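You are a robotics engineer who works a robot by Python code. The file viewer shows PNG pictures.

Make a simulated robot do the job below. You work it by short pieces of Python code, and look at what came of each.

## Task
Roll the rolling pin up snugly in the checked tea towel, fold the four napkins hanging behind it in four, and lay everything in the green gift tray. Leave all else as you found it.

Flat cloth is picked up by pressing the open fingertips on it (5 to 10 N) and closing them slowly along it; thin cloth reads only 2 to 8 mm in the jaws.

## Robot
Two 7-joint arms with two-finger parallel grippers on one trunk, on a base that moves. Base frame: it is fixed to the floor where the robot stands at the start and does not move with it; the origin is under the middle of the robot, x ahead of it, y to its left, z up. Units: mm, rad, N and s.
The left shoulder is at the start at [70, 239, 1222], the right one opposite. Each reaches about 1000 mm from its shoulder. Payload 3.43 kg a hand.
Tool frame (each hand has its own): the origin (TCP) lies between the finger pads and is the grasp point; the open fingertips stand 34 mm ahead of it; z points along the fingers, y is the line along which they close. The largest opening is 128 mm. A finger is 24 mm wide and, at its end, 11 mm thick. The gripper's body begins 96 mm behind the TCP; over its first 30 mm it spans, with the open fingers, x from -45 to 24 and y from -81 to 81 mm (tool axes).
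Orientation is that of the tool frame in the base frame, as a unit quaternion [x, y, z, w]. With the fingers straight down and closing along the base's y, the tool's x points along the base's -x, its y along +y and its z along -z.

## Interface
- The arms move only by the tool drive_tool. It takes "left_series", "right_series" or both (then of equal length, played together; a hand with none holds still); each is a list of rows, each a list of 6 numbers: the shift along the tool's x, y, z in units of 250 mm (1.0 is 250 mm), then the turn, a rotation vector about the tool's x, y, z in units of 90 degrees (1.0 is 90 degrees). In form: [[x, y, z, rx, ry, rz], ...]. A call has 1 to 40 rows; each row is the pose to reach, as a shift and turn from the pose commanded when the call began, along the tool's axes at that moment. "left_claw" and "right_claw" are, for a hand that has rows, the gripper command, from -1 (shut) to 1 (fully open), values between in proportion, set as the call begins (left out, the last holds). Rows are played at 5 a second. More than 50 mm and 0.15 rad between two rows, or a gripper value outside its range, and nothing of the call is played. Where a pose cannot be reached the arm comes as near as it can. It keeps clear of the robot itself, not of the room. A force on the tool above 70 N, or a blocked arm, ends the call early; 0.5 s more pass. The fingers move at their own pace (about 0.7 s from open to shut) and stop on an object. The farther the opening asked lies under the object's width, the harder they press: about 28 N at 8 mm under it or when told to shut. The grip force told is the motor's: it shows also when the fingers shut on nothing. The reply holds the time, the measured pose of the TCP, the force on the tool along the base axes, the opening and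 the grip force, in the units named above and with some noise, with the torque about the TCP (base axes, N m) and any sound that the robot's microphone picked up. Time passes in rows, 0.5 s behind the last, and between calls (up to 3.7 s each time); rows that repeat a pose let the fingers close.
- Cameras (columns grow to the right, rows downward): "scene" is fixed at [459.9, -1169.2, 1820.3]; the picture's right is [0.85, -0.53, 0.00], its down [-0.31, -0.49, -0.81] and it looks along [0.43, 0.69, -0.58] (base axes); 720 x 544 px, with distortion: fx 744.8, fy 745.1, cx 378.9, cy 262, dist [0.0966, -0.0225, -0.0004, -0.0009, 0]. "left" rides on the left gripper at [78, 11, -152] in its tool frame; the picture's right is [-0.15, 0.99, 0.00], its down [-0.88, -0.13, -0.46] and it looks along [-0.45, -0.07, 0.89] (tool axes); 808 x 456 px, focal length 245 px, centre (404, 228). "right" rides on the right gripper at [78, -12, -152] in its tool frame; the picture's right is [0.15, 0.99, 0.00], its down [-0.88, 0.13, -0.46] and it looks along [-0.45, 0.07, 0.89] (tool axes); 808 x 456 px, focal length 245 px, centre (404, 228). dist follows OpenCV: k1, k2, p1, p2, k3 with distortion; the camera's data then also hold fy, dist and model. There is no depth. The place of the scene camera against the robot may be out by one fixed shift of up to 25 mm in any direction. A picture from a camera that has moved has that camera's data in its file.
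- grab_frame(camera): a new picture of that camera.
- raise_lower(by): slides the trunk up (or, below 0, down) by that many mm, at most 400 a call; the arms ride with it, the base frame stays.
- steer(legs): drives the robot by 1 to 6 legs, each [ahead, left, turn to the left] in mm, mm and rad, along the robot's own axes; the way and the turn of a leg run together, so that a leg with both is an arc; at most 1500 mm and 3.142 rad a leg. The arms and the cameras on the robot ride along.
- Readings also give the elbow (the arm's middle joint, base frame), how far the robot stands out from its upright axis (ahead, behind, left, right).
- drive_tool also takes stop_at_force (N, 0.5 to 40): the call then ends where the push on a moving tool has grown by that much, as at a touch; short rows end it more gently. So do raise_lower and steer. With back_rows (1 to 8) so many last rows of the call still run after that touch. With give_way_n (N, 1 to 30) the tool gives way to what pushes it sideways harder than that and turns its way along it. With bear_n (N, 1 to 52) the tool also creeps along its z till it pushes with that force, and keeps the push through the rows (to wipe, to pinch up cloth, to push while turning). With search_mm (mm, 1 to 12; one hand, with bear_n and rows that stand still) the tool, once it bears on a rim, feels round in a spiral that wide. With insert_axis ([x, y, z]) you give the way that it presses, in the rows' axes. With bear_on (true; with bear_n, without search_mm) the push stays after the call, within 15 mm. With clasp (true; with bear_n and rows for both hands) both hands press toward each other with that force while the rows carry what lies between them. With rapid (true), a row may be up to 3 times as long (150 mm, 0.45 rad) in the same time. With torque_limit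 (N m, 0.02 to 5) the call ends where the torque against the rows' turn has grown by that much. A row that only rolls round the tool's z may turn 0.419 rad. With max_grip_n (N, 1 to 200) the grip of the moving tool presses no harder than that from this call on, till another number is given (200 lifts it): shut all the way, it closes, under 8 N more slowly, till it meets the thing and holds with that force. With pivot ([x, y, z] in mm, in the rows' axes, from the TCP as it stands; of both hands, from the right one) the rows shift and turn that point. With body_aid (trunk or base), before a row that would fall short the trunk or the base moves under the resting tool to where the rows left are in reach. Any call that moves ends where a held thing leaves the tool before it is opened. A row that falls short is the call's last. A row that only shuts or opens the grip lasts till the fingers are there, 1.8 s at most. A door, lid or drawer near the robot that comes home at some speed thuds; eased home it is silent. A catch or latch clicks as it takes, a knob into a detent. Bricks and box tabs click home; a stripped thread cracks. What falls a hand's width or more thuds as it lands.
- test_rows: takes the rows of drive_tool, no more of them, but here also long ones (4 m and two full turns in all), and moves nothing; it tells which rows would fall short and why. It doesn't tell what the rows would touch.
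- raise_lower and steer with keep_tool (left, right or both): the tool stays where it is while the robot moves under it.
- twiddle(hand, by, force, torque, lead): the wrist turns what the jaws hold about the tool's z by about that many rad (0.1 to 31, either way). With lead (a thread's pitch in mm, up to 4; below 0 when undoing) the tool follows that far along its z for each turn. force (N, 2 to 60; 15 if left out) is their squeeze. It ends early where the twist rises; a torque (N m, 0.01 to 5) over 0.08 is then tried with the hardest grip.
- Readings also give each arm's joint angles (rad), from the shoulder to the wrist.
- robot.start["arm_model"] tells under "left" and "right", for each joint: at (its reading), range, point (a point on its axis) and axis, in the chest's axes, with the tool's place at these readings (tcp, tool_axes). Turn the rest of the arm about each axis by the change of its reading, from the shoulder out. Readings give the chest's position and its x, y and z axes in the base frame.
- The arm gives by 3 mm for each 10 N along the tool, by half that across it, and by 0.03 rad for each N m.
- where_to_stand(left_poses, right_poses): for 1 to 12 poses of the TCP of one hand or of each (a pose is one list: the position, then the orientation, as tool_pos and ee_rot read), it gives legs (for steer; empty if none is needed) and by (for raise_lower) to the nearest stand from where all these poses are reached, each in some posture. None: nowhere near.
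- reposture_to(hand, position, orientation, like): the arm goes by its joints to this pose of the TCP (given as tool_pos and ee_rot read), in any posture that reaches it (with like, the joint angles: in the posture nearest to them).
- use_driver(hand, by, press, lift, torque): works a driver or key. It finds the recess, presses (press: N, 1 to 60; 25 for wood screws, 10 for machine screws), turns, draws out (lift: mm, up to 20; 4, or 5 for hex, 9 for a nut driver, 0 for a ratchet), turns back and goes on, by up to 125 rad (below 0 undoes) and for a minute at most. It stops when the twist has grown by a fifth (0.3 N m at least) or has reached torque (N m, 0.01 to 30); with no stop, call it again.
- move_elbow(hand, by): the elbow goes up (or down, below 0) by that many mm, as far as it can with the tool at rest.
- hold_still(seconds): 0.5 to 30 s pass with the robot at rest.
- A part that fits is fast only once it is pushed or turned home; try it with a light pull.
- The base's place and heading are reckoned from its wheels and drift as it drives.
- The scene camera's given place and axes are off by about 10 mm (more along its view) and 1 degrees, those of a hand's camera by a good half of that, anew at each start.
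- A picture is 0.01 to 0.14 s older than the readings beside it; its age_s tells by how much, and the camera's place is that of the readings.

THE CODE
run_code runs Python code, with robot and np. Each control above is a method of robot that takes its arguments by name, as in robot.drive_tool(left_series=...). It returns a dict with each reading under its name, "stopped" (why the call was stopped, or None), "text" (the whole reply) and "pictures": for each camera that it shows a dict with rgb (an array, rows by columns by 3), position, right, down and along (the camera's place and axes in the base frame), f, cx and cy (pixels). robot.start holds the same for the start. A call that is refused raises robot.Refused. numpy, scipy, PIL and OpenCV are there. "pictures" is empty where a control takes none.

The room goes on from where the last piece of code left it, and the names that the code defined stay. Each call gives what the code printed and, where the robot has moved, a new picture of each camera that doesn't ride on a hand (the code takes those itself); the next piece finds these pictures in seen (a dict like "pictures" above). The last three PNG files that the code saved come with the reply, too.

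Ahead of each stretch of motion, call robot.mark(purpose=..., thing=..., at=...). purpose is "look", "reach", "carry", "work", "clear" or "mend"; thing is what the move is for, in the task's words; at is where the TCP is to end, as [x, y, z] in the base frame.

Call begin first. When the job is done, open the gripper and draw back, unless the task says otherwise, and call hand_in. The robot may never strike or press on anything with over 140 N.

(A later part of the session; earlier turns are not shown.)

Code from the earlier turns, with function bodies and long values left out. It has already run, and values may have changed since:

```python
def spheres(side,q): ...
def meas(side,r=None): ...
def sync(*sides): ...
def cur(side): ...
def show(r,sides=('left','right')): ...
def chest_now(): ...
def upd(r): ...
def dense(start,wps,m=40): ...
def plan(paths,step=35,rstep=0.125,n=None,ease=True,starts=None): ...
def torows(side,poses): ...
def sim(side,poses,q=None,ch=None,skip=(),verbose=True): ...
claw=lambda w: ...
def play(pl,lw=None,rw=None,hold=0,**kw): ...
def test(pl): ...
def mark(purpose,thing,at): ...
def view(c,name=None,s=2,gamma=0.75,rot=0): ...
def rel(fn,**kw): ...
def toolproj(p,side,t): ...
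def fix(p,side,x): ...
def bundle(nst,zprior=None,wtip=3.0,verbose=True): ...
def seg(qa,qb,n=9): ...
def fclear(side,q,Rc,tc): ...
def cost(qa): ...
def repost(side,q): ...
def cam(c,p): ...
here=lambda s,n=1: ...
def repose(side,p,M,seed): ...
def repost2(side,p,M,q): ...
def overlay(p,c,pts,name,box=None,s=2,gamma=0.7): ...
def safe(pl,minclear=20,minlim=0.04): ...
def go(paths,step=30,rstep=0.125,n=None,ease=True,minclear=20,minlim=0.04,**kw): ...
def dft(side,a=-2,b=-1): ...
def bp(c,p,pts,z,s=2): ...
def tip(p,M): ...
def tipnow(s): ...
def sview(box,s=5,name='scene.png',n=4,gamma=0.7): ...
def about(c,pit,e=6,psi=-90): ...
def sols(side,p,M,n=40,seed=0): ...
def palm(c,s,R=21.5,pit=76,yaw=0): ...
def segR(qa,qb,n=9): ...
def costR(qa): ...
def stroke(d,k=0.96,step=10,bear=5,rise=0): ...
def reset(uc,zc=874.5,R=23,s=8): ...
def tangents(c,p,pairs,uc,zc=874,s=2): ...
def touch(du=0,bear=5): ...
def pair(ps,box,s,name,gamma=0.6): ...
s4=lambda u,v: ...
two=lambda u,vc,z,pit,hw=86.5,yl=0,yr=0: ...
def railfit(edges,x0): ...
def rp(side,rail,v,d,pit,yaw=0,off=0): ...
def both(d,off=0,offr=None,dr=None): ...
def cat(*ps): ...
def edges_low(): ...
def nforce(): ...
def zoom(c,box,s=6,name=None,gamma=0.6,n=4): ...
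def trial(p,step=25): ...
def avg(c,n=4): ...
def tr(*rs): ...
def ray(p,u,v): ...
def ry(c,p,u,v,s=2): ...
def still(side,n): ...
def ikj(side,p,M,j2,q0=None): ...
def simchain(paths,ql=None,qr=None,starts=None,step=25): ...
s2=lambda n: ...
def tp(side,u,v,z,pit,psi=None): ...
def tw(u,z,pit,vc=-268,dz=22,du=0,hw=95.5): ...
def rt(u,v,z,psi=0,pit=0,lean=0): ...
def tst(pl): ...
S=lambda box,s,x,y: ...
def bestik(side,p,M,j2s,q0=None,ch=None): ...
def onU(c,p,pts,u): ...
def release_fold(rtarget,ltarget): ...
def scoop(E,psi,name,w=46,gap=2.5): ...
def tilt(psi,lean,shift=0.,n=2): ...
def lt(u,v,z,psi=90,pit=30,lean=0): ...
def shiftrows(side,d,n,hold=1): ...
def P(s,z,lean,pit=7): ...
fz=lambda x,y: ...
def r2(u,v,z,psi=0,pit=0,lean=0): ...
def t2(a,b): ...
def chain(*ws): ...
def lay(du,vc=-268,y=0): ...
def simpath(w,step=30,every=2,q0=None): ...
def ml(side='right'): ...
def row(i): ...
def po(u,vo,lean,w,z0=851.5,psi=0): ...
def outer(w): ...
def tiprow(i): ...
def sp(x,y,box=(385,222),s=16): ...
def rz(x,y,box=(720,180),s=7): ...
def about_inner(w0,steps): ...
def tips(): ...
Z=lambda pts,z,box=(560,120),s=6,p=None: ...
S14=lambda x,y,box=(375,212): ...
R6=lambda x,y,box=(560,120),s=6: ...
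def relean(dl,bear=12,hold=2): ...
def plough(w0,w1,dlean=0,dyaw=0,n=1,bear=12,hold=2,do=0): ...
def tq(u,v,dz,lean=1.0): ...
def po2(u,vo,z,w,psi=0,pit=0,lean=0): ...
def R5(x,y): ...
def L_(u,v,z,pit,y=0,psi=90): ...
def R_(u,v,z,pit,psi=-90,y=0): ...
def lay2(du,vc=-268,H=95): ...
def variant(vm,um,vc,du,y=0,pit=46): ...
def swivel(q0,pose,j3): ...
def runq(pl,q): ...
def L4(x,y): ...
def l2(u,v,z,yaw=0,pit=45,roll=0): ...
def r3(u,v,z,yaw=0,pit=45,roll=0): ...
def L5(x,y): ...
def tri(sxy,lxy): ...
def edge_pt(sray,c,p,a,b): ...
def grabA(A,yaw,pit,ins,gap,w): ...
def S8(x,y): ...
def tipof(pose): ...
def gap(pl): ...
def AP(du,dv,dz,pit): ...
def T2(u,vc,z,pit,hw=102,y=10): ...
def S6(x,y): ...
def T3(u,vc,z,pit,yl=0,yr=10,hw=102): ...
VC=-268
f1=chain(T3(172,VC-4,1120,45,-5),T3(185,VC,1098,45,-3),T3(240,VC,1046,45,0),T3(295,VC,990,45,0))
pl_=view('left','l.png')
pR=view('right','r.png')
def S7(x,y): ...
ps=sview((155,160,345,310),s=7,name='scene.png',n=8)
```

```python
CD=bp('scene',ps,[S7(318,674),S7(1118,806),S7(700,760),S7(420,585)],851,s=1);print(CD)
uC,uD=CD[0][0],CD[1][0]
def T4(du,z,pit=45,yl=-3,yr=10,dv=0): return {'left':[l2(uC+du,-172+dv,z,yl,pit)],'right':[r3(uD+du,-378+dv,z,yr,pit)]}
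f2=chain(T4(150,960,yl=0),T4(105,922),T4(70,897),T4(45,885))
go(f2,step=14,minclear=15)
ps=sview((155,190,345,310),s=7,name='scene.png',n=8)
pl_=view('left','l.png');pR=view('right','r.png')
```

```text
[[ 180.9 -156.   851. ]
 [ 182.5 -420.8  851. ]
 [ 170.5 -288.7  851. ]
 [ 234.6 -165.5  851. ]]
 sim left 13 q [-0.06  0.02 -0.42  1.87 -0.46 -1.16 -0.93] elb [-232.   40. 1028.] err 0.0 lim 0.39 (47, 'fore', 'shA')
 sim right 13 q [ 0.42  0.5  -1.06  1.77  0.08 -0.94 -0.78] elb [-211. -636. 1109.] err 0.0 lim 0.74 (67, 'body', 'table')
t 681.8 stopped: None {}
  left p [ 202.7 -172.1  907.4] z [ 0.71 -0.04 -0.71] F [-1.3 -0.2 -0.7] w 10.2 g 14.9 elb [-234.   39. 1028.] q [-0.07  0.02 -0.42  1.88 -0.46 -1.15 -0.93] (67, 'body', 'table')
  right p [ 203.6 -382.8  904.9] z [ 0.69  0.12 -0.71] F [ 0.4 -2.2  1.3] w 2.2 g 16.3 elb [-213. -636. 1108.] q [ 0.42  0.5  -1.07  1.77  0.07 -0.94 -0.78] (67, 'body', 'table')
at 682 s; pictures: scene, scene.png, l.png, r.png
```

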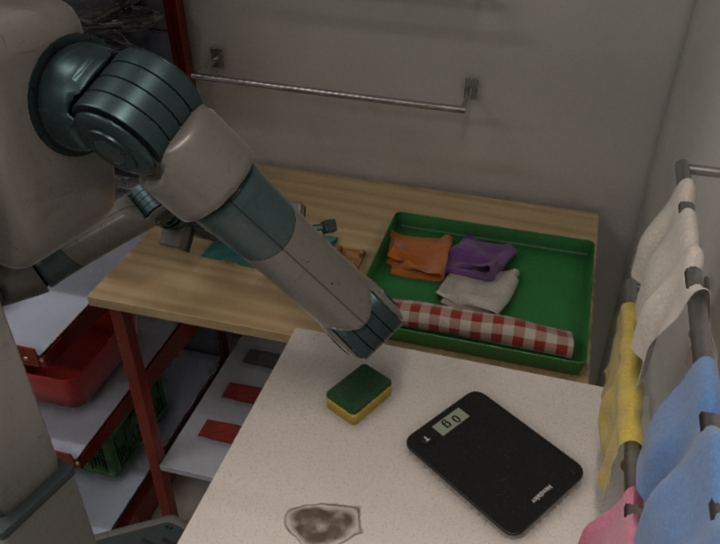

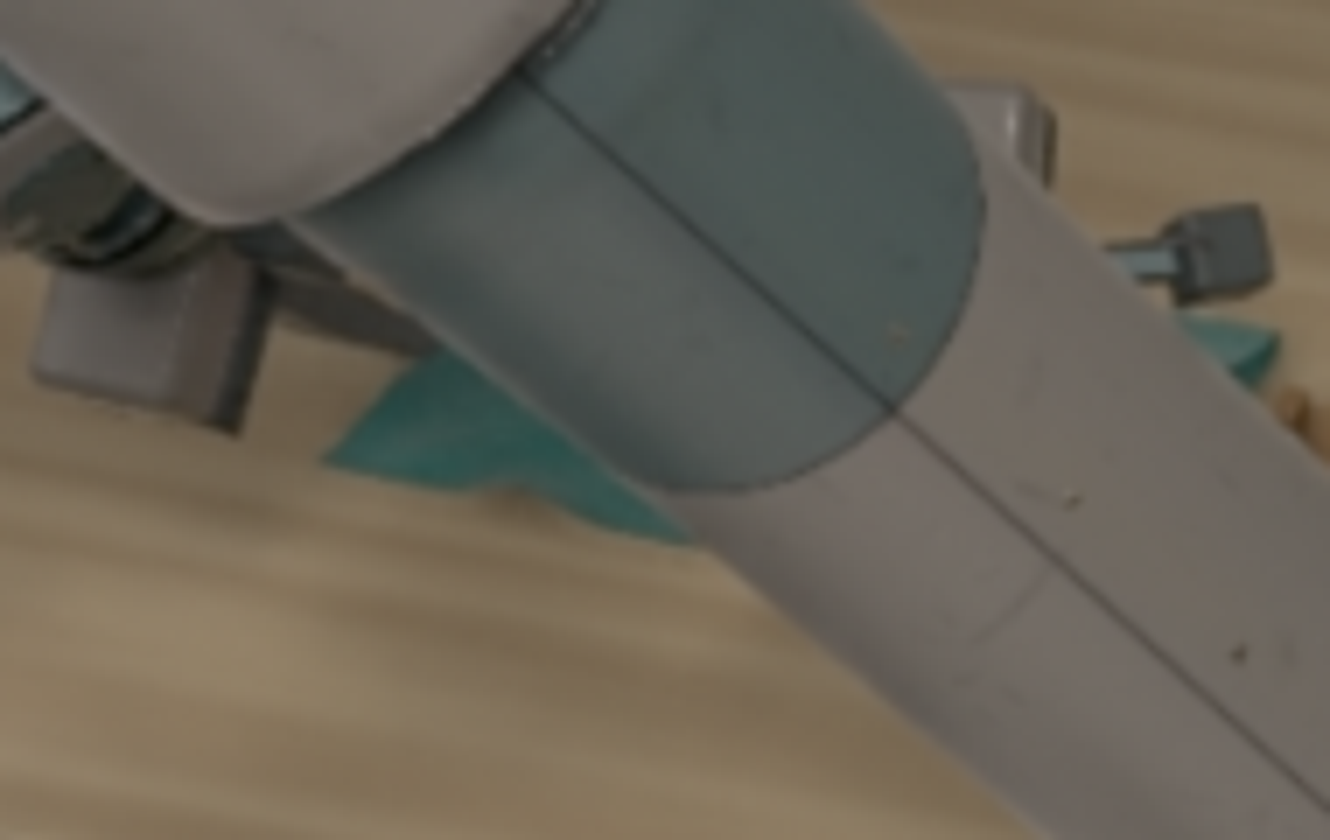

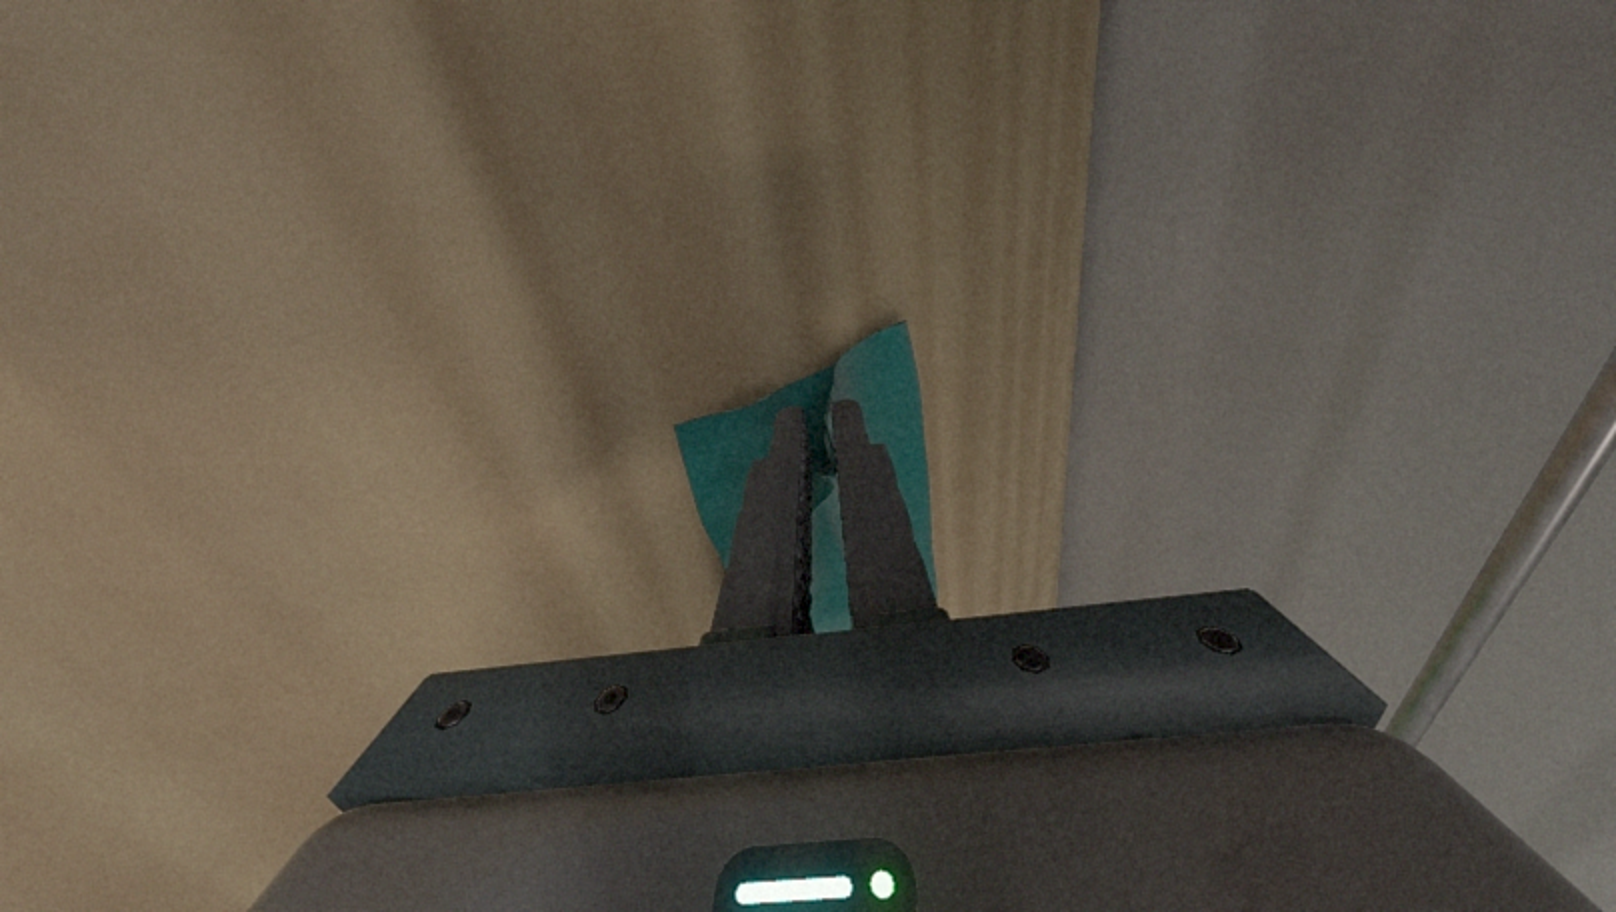

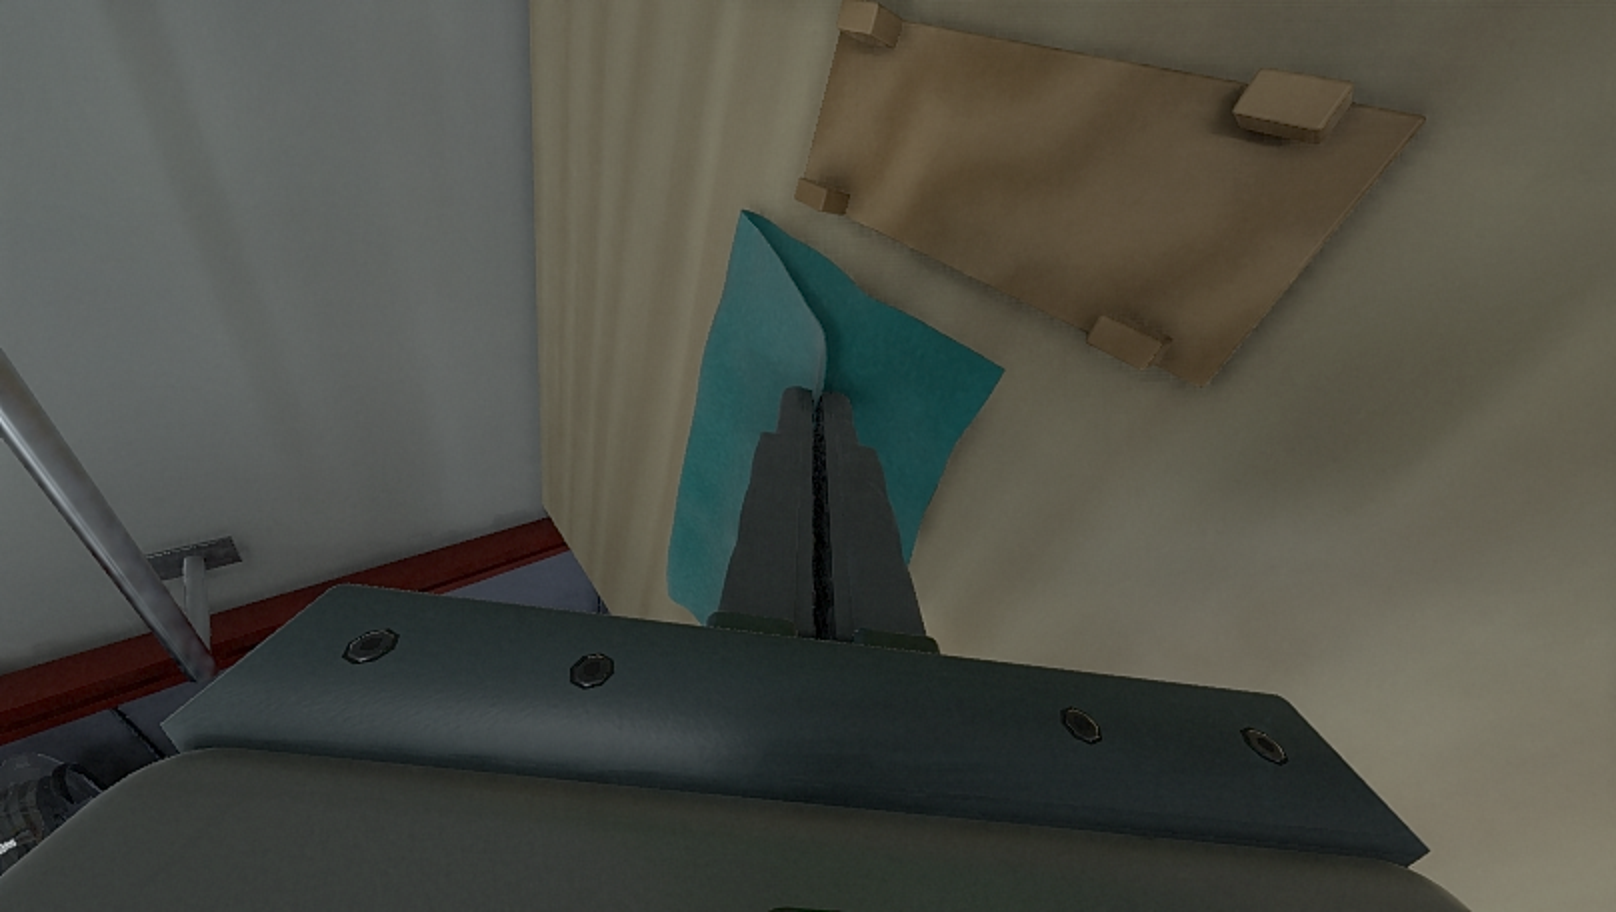

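```python
print('L',bp('left',pl_,[(675,426),(760,402),(834,366)],852),bp('left',pl_,[(905,321)],858))
print('R',bp('right',pR,[(1004,371),(860,289)],852),bp('right',pR,[(743,210),(705,350),(668,590)],860))
print('R top edge',bp('right',pR,[(822,325),(790,270)],872))
print('scene',bp('scene',ps,[sp(1280,338,(155,190),7)],862,s=1))
pz=zoom('right',(700,180,1040,460),s=7,name='rz.png',gamma=0.6)
pz=zoom('left',(660,300,1000,580),s=7,name='lz.png',gamma=0.6)
```

```text
L [[ 180.6 -156.6  852. ]
 [ 222.4 -164.3  852. ]
 [ 271.5 -165.6  852. ]] [[ 325.1 -158.8  858. ]]
R [[ 179.9 -422.   852. ]
 [ 247.9 -422.1  852. ]] [[ 319.6 -429.5  860. ]
 [ 329.4 -354.4  860. ]
 [ 323.4 -155.6  860. ]]
R top edge [[ 244.7 -409.1  872. ]
 [ 268.9 -421.1  872. ]]
scene [[ 314.  -431.4  862. ]]
at 682 s; pictures: rz.png, lz.png
```

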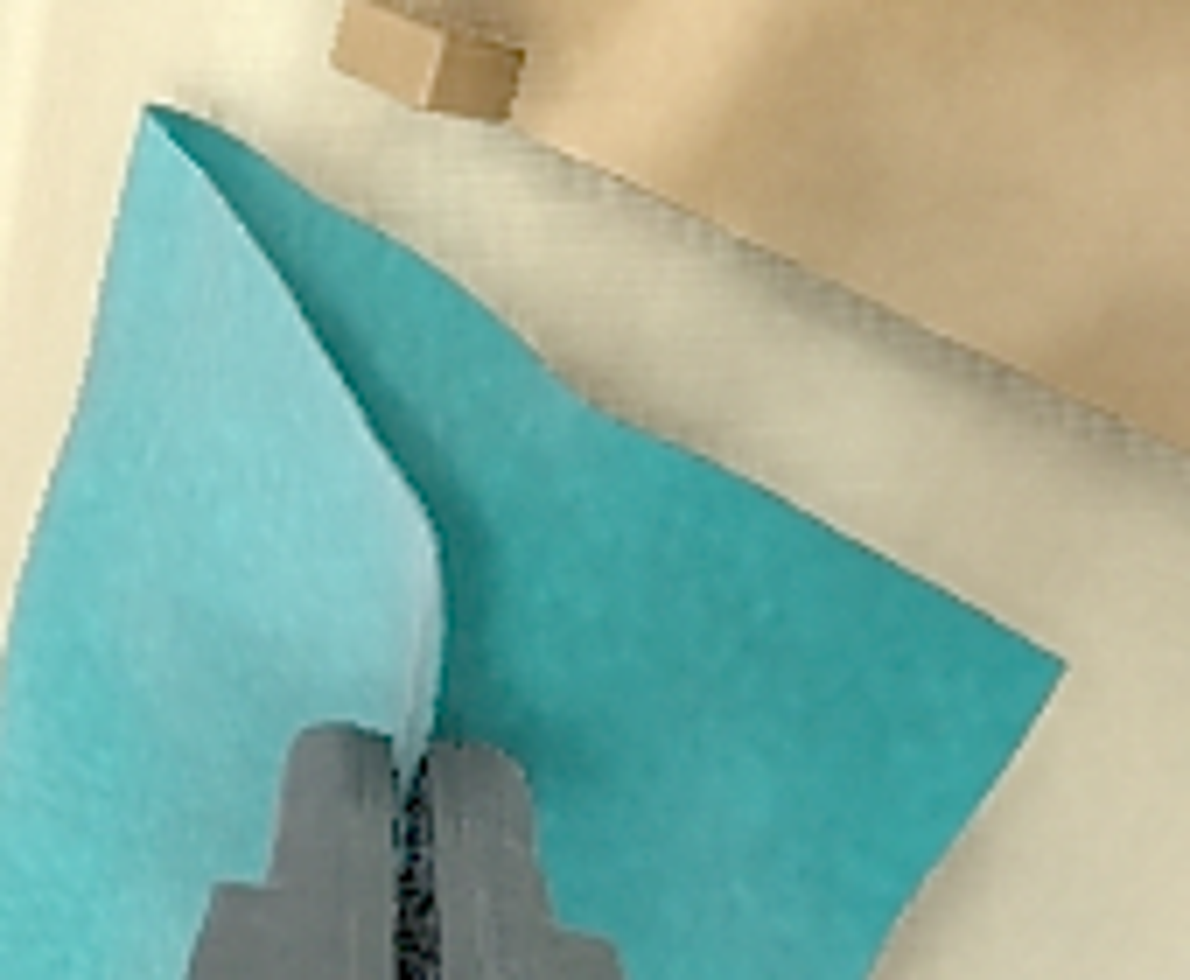

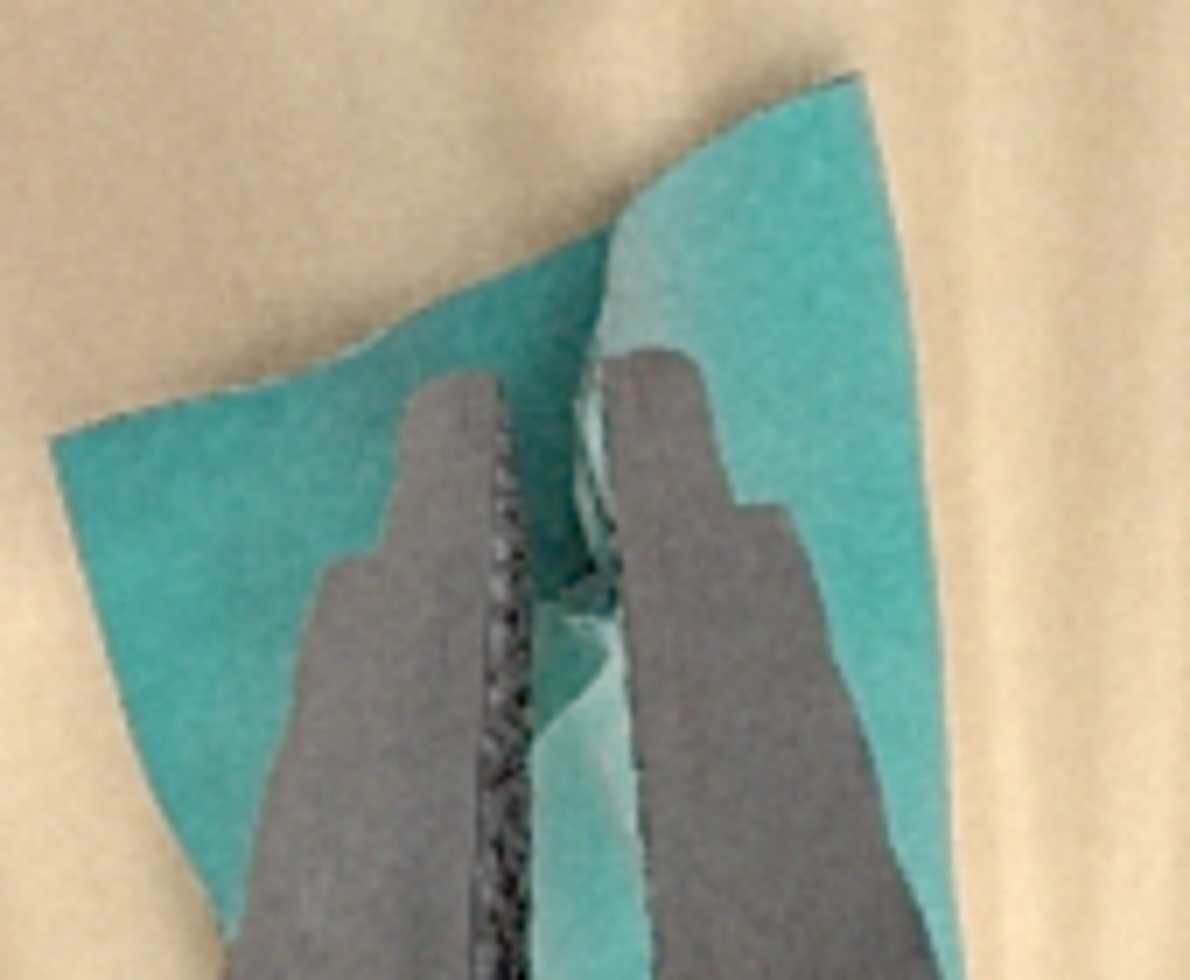

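```python
sync('right')
go({'left':[l2(220,-177,870,-3,45)],'right':[r3(221,-384,866,10,45)]},step=7,minclear=15)
pL_,ML=cur('left');pR_,MR=cur('right')
a={'left':[(pL_-ML[:,2]*30+np.array([-6,0,3]),ML)],'right':[(pR_-MR[:,2]*24+np.array([-6,0,3]),MR)]}
p1=plan(a,step=6)
for s in p1: p1[s]=[cur(s)]+list(p1[s])
mark('clear','teal napkin',rt(251,-291,905)[0])
play(p1,lw=22,rw=16,max_grip_n=200)
pl_=zoom('left',(600,260,1060,660),s=5,name='lz.png',gamma=0.7);pR=zoom('right',(640,160,1100,560),s=5,name='rz.png',gamma=0.6)
```

```text
sim left 4 q [-0.08  0.01 -0.43  1.83 -0.48 -1.12 -0.91] elb [-239.   36. 1029.] err 0.0 lim 0.41 (52, 'body', 'table')
 sim right 4 q [ 0.4   0.5  -1.07  1.73  0.06 -0.88 -0.77] elb [-221. -635. 1107.] err 0.0 lim 0.76 (48, 'body', 'table')
t 683.0 stopped: None {}
  left p [ 197.7 -177.   892.5] z [ 0.71 -0.04 -0.71] F [-1.3  0.4 -0.9] w 10.2 g 14.9 elb [-239.   36. 1029.] q [-0.08  0.01 -0.43  1.84 -0.49 -1.11 -0.91] (53, 'body', 'table')
  right p [ 196.6 -387.8  889.7] z [ 0.69  0.12 -0.71] F [-0.8 -1.8  0.7] w 2.2 g 16.8 elb [-221. -636. 1106.] q [ 0.4   0.51 -1.07  1.75  0.05 -0.9  -0.77] (51, 'body', 'table')
t 685.6 stopped: None {}
  left p [ 169.8 -175.9  916.1] z [ 0.71 -0.04 -0.71] F [-1.3 -0.3 -1.2] w 22.2 g 0.1 elb [-263.   40. 1029.] q [-0.13  0.   -0.45  1.95 -0.5  -1.17 -0.93] (76, 'body', 'table')
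  right p [ 174.1 -391.1  909.7] z [ 0.69  0.12 -0.71] F [-0.4 -2.4  0.2] w 16.2 g 0.1 elb [-237. -650. 1110.] q [ 0.37  0.55 -1.06  1.86  0.05 -0.96 -0.76] (71, 'body', 'table')
at 686 s; pictures: scene, lz.png, rz.png
```

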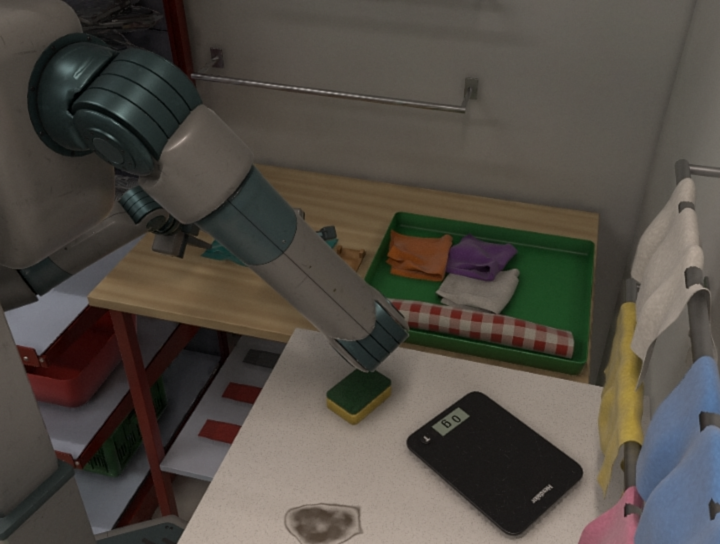

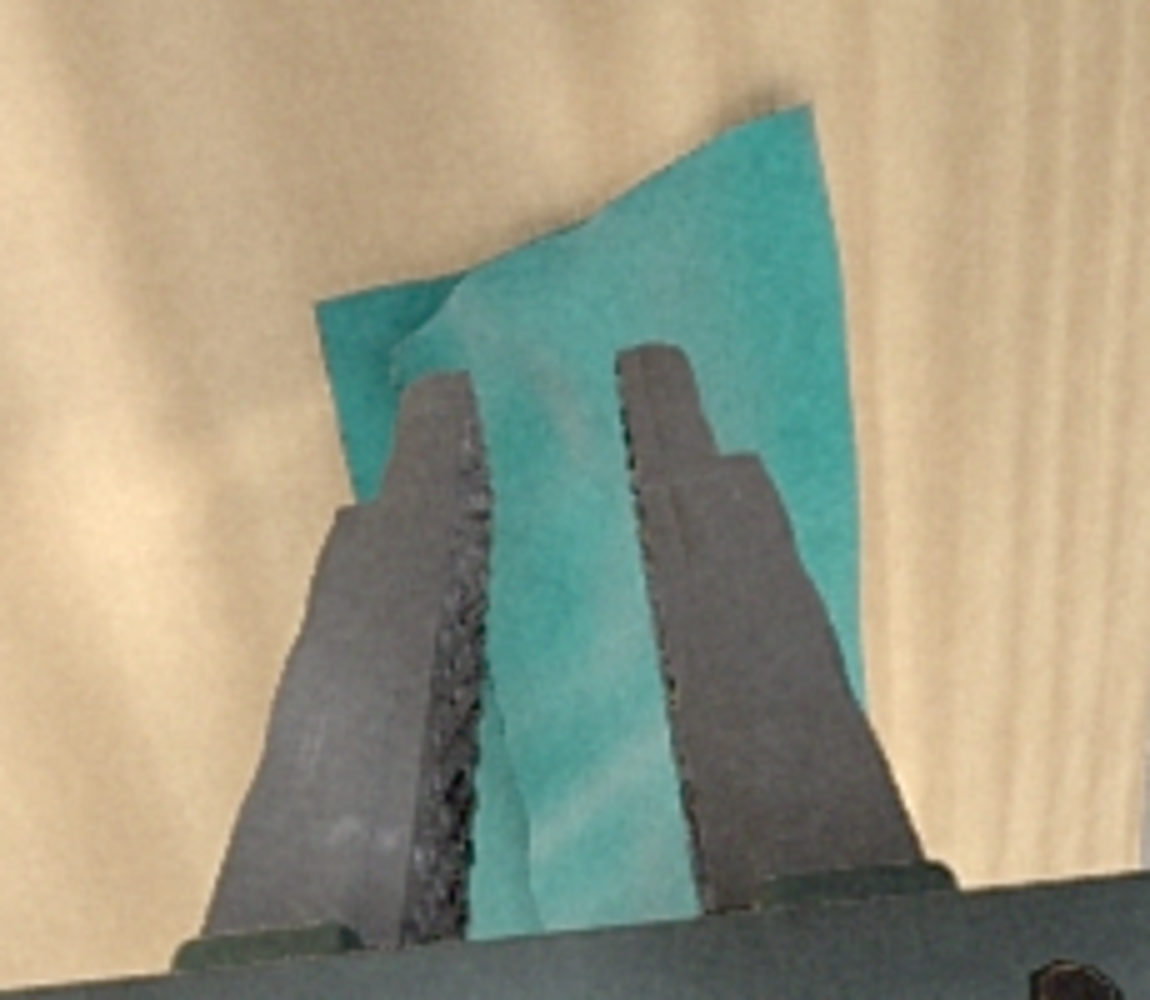

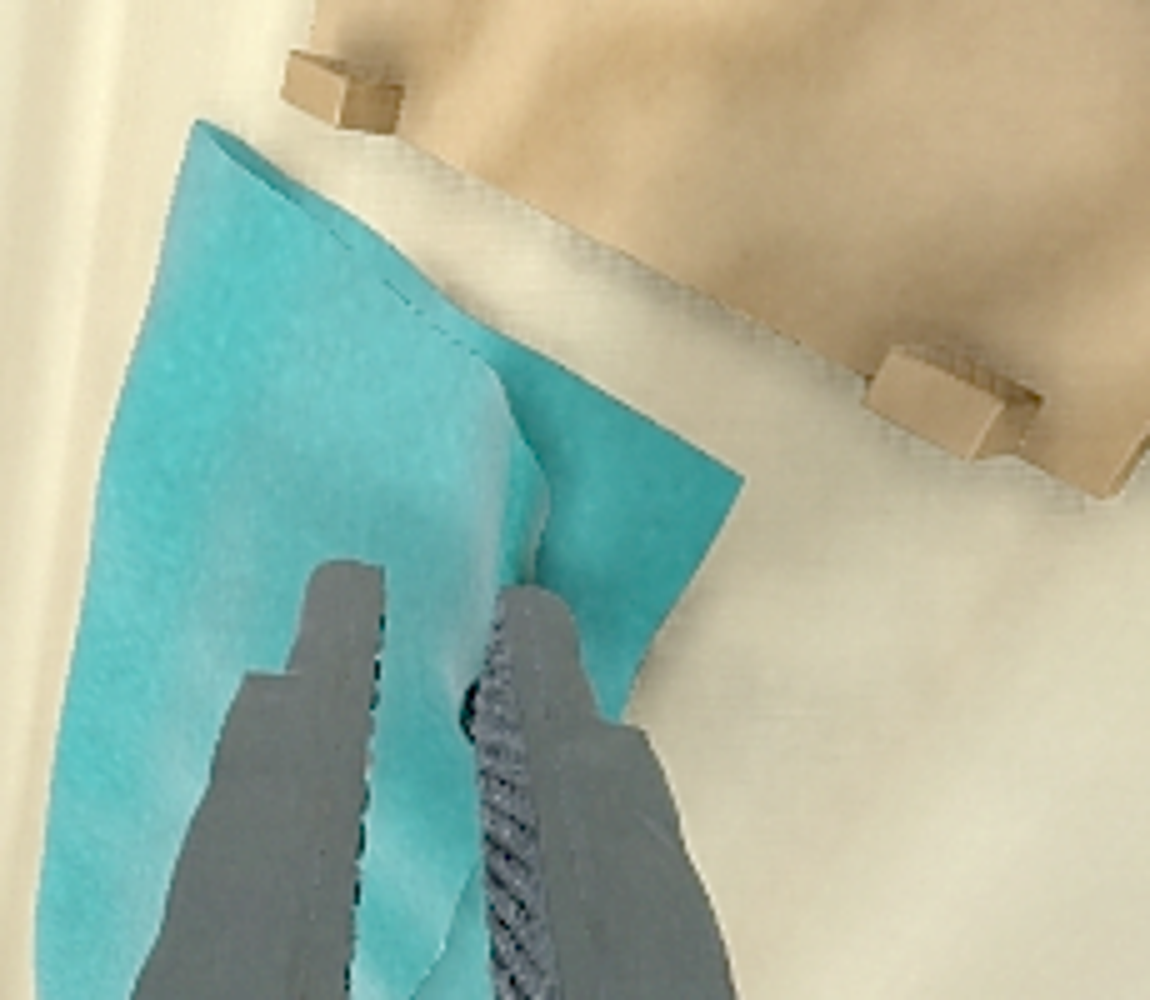

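```python
b={'left':[l2(160,-160,920,-2,43),l2(110,-130,932,0,41),l2(70,-110,935,0,40)],
   'right':[r2(200,-375,925,-62,22,22),r2(228,-330,925,-30,8,6),r2(250,-291,905,0,0,0)]}
mark('reach','teal napkin',rt(250,-291,852)[0])
go(b,step=26,rw=44,minlim=0.02)
pR=view('right','r.png')
ps=sview((175,200,345,300),s=8,name='scene.png',n=8)
```

```text
sim left 15 q [-0.39  0.05 -0.46  2.31 -0.53 -1.36 -0.98] elb [-364.   85. 1050.] err 0.0 lim 0.2 (63, 'cam', 'shA')
 sim right 15 q [ 1.    0.12 -1.4   1.2   1.01 -1.46 -2.3 ] elb [   8. -520. 1231.] err 0.0 lim 0.5 (77, 'body', 'table')
t 689.3 stopped: None {}
  left p [  48.9 -110.8  958.4] z [ 0.64 -0.   -0.76] F [-1.2 -0.3 -0.9] w 22.2 g 0.0 elb [-366.   87. 1052.] q [-0.4   0.06 -0.47  2.32 -0.54 -1.35 -0.96] (64, 'cam', 'shA')
  right p [ 249.7 -290.7  938.3] z [ 0. -0. -1.] F [-0.  -1.2  1.2] w 44.2 g 0.0 elb [   8. -523. 1227.] q [ 0.99  0.12 -1.39  1.23  0.99 -1.47 -2.29] (139, 'cam', 'napk')
at 689 s; pictures: scene, r.png, scene.png
```

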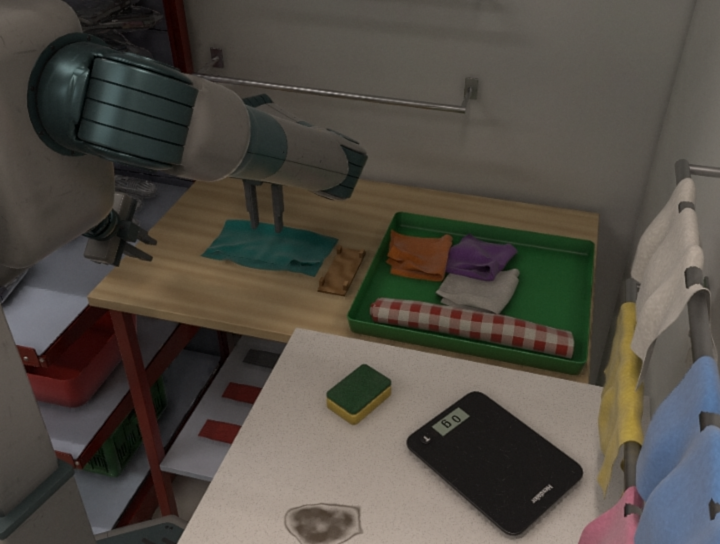

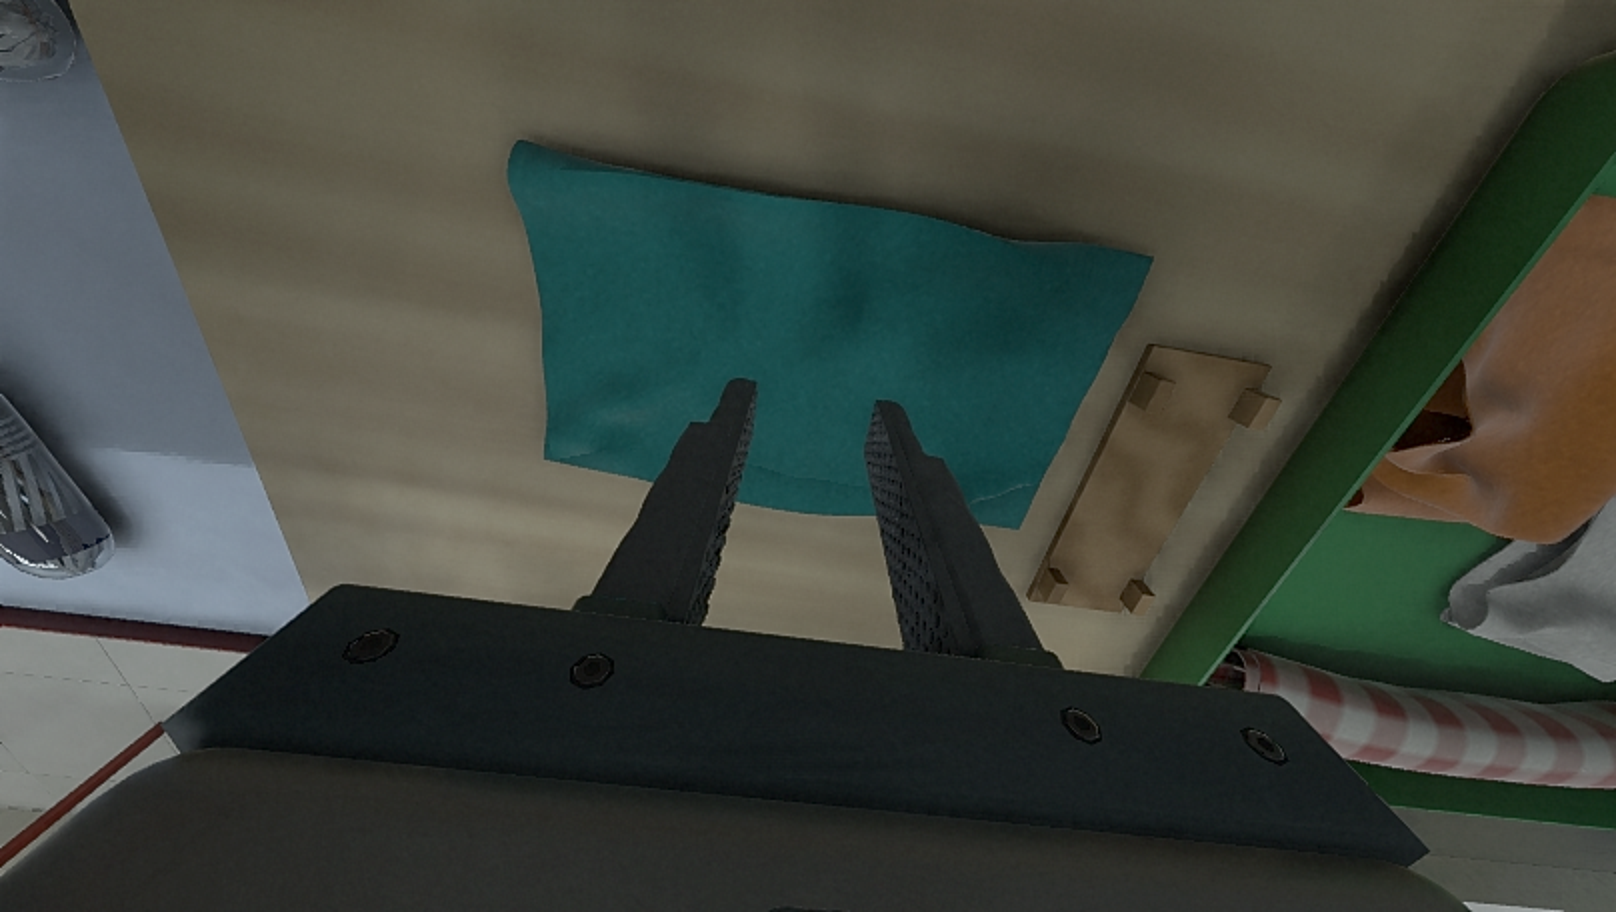

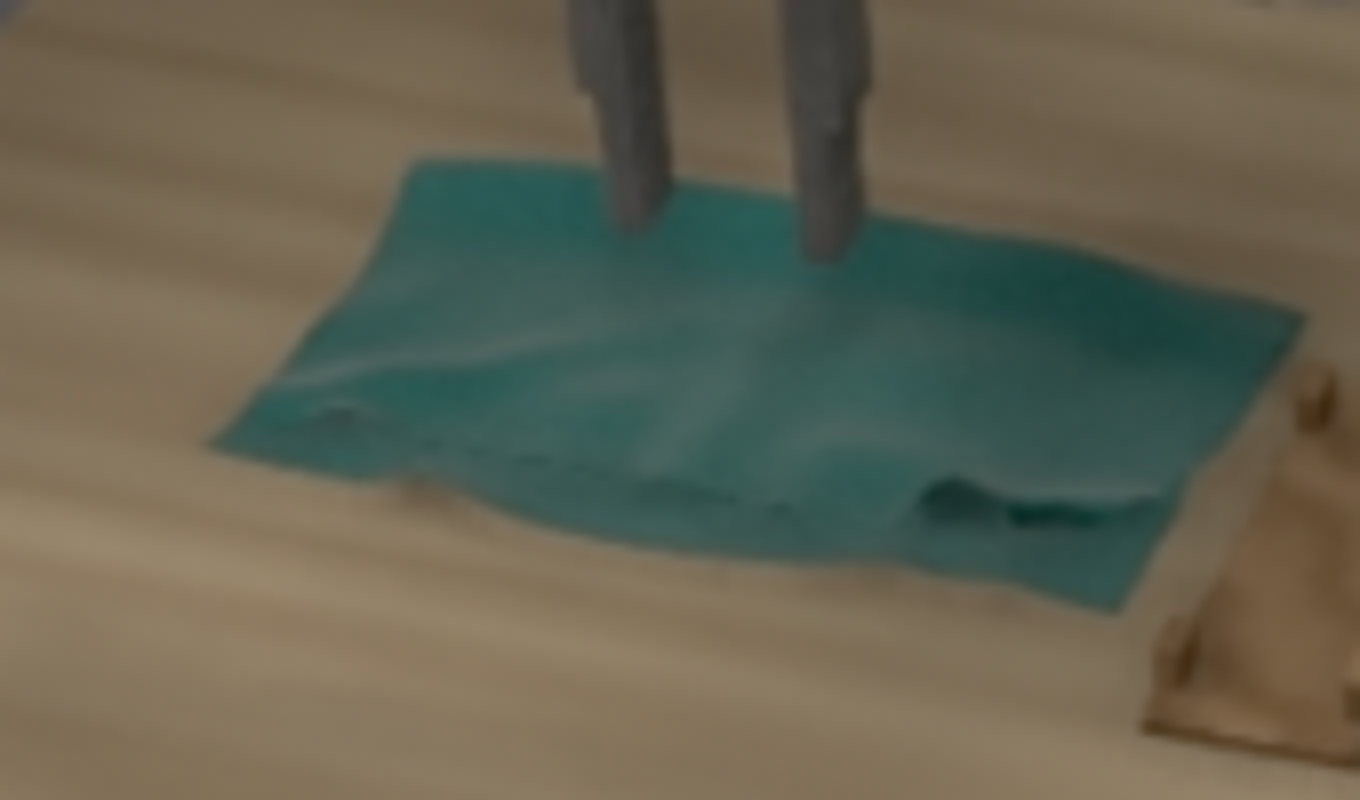

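```python
pz=zoom('right',(480,120,1180,560),s=4,name='rz.png',gamma=0.6)
print(bp('right',pR,[(545,459),(1019,528),(820,514),(800,481),(1033,486),(975,500),(600,452),(546,340),(1090,385)],852))
print(bp('right',pR,[(518,142),(1153,257),(830,202)],860))
# table front edge
print(bp('left',view('left','l.png'),[(560,230),(640,570)],850))
def turnpath(z=851.5): return {'right':[r2(235,-268,z,-8),r2(200,-255,z,-32),r2(160,-255,z,-60),r2(125,-258,z,-82),r2(104,-260,z,-90)]}
pl=plan(turnpath(),step=14,rstep=0.075,starts={'right':r2(252,-291,851.5)});print(len(pl['right']))
print(safe({'right':plan({'right':[r2(252,-291,851.5)]},step=30)['right']+pl['right']},0))
```

```text
[[ 183.1 -158.8  852. ]
 [ 180.3 -421.3  852. ]
 [ 171.8 -308.2  852. ]
 [ 191.1 -294.   852. ]
 [ 207.9 -419.1  852. ]
 [ 194.4 -390.9  852. ]
 [ 191.9 -187.7  852. ]
 [ 247.9 -164.8  852. ]
 [ 267.  -425.9  852. ]]
[[ 326.8 -164.7  860. ]
 [ 326.2 -423.5  860. ]
 [ 325.3 -286.3  860. ]]
[[  18.8  -22.8  850. ]
 [   1.5 -185.9  850. ]]
23
 sim right 25 q [ 0.58  0.17 -1.16  1.61  0.6  -1.69 -0.64] elb [-113. -519. 1108.] err 0.0 lim 0.32 (113, 'body', 'table')
True
at 689 s; pictures: scene, rz.png, l.png
```

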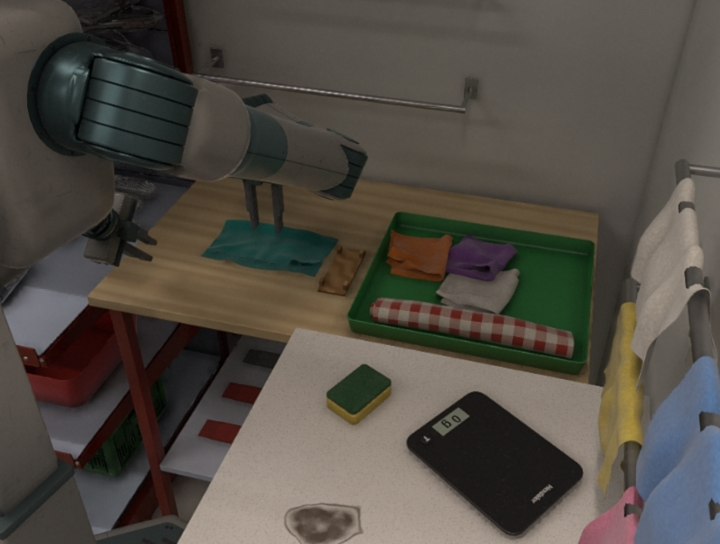

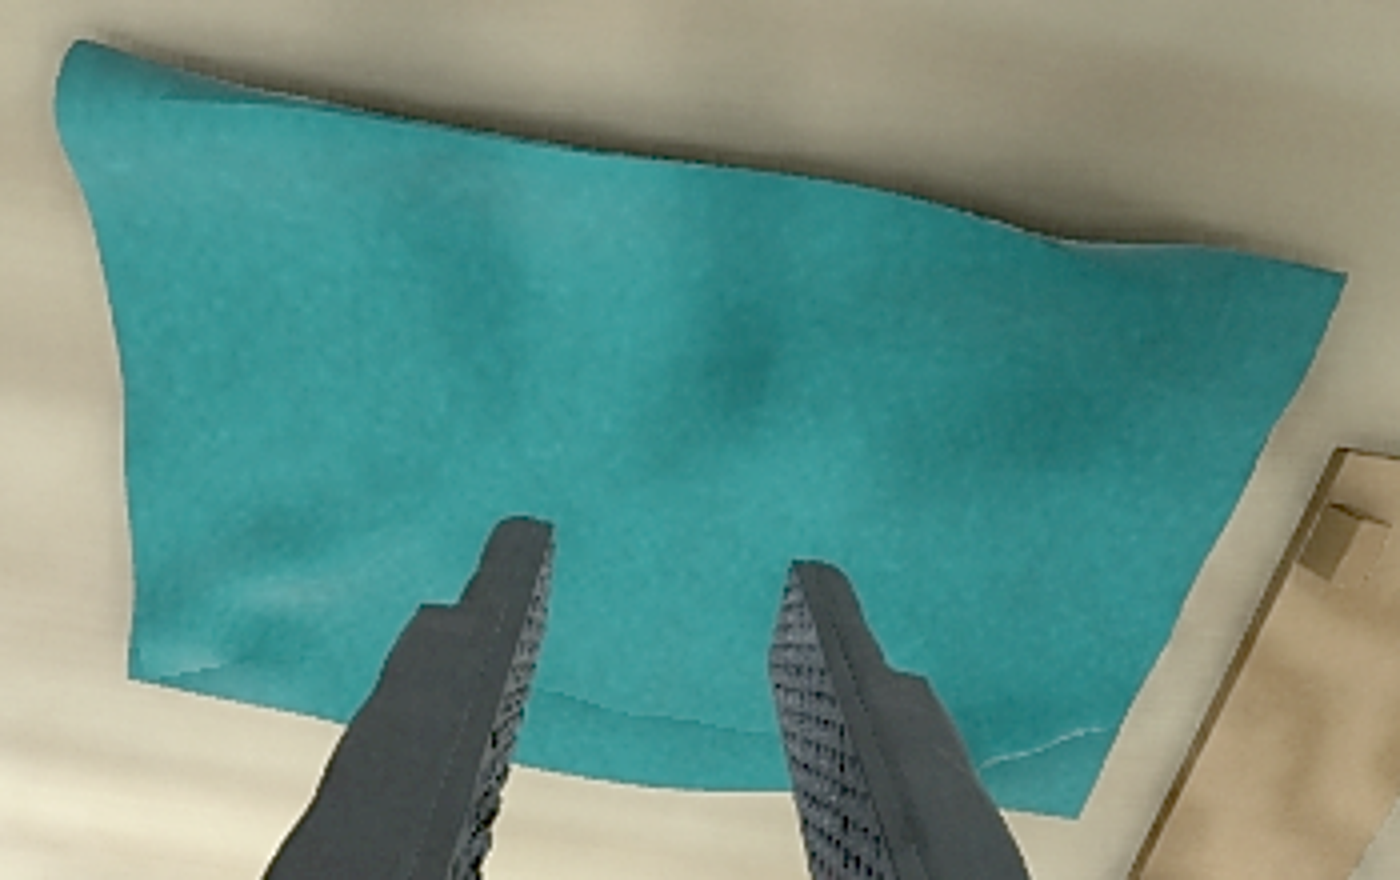

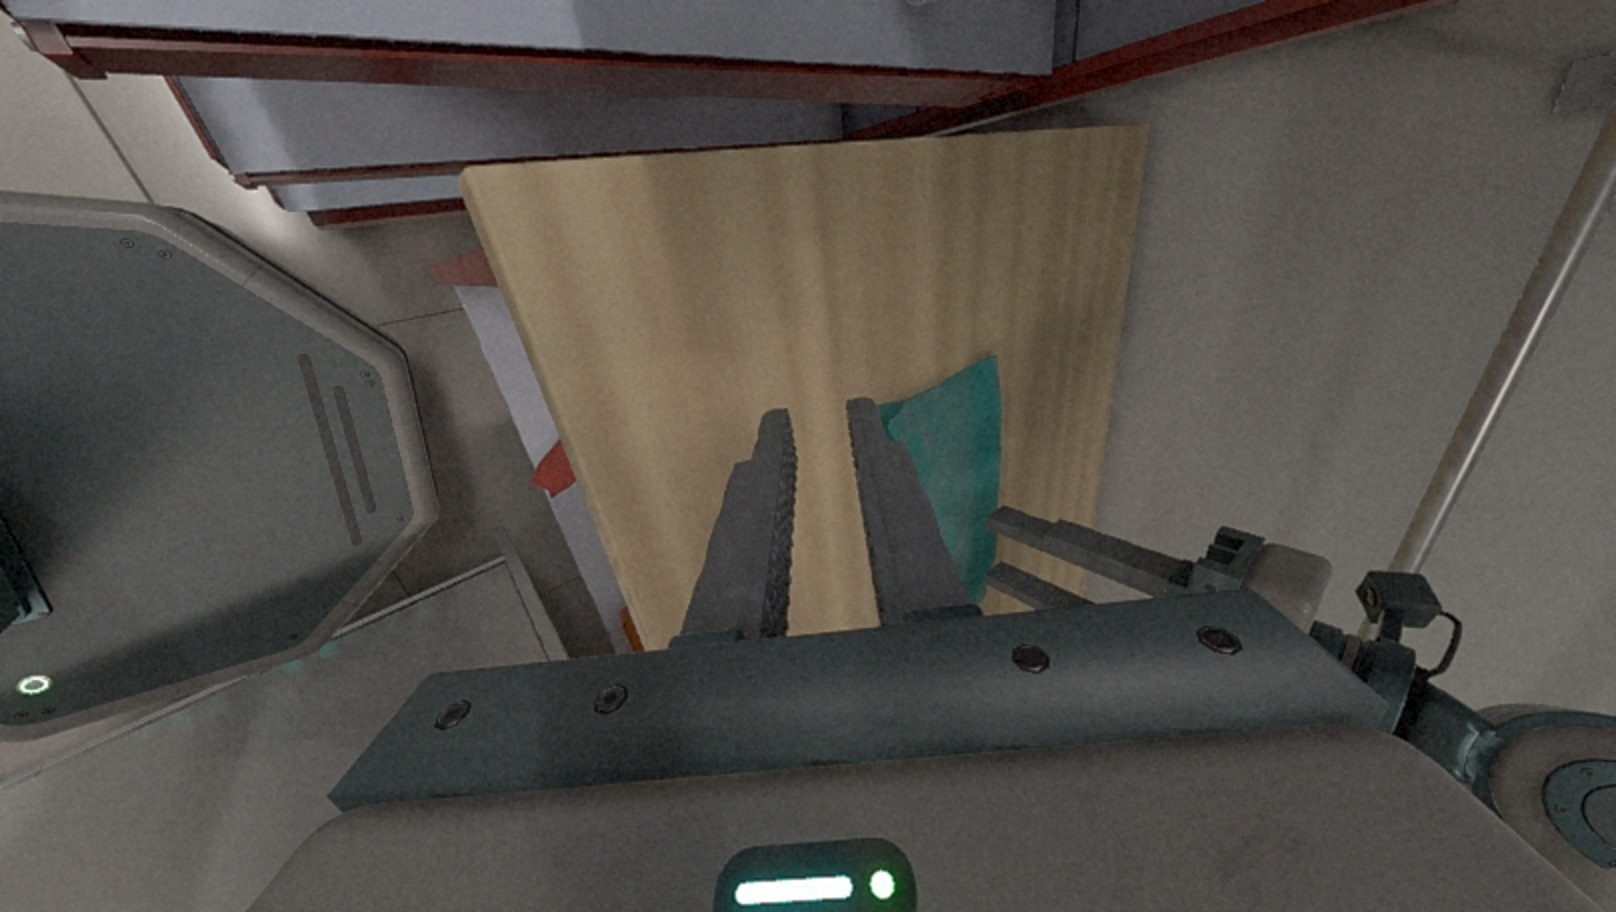

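```python
sync('right')
go({'right':[r2(255,-305,856,0,0,0.2)]},step=14,rw=126,minclear=0)
play(still('right',4),bear_n=12);dft('right');row(-1)
```

```text
sim right 5 q [ 0.95  0.1  -1.4   1.07  0.98 -1.36 -2.39] elb [  -1. -509. 1213.] err 0.0 lim 0.5 (118, 'body', 'table')
t 690.8 stopped: None {}
  right p [ 255.2 -304.9  890.2] z [-0.    0.01 -1.  ] F [ 0.  -0.3  1. ] w 125.6 g 0.1 elb [  -2. -514. 1211.] q [ 0.94  0.11 -1.4   1.1   0.97 -1.37 -2.37] (120, 'body', 'table')
t 691.8 stopped: None {}
  right p [ 255.1 -304.9  885.4] z [ 0. -0. -1.] F [-0.2 -0.9 12.1] w 125.8 g 0.3 elb [  -1. -509. 1210.] q [ 0.94  0.1  -1.4   1.08  0.97 -1.36 -2.38] (117, 'body', 'table')
right dF [-0.2 -0.6 11.1] dT [-0.345  0.127 -0.01 ] centre of pressure u,v -10.9 -29.1
-1 0 [ 255.1 -304.9  885.4] lean -0.04 pit 0.11 psi -0.0 F [-0.2 -0.9 12.1] T [-0.288  0.115  0.   ] w 125.8 g 0.3
at 692 s; pictures: scene
```

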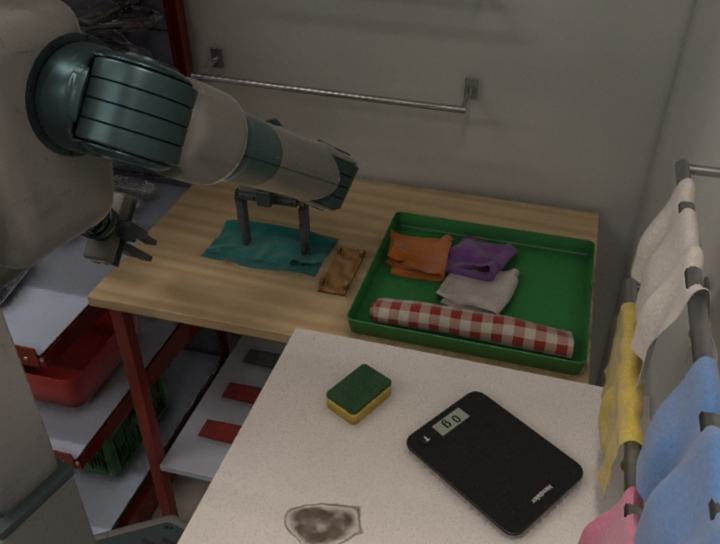

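```python
mark('work','teal napkin',r2(88,-262,851.5,-90)[0])
z0=tipof(cur('right'))[2]
go({'right':[r2(236,-280,z0,-8,0,-0.3),r2(200,-265,z0,-32,0,-0.3)]},step=12,rstep=0.07,minclear=0,bear_n=12)
row(-1)
pR=view('right','r.png')
```

```text
sim right 10 q [ 0.84  0.1  -1.34  1.26  0.84 -1.47 -1.7 ] elb [ -30. -504. 1178.] err 0.0 lim 0.48 (113, 'body', 'table')
t 694.3 stopped: None {}
  right p [ 202.2 -264.4  885.4] z [-0.  0. -1.] F [ 2.8 -2.1 11.3] w 125.8 g 0.0 elb [ -28. -507. 1176.] q [ 0.83  0.11 -1.33  1.27  0.83 -1.48 -1.7 ] (116, 'body', 'table')
-1 0 [ 202.2 -264.4  885.4] lean 0.21 pit -0.27 psi -32.0 F [ 2.8 -2.1 11.3] T [ 0.01  -0.063  0.03 ] w 125.8 g 0.0
at 694 s; pictures: scene, r.png
```

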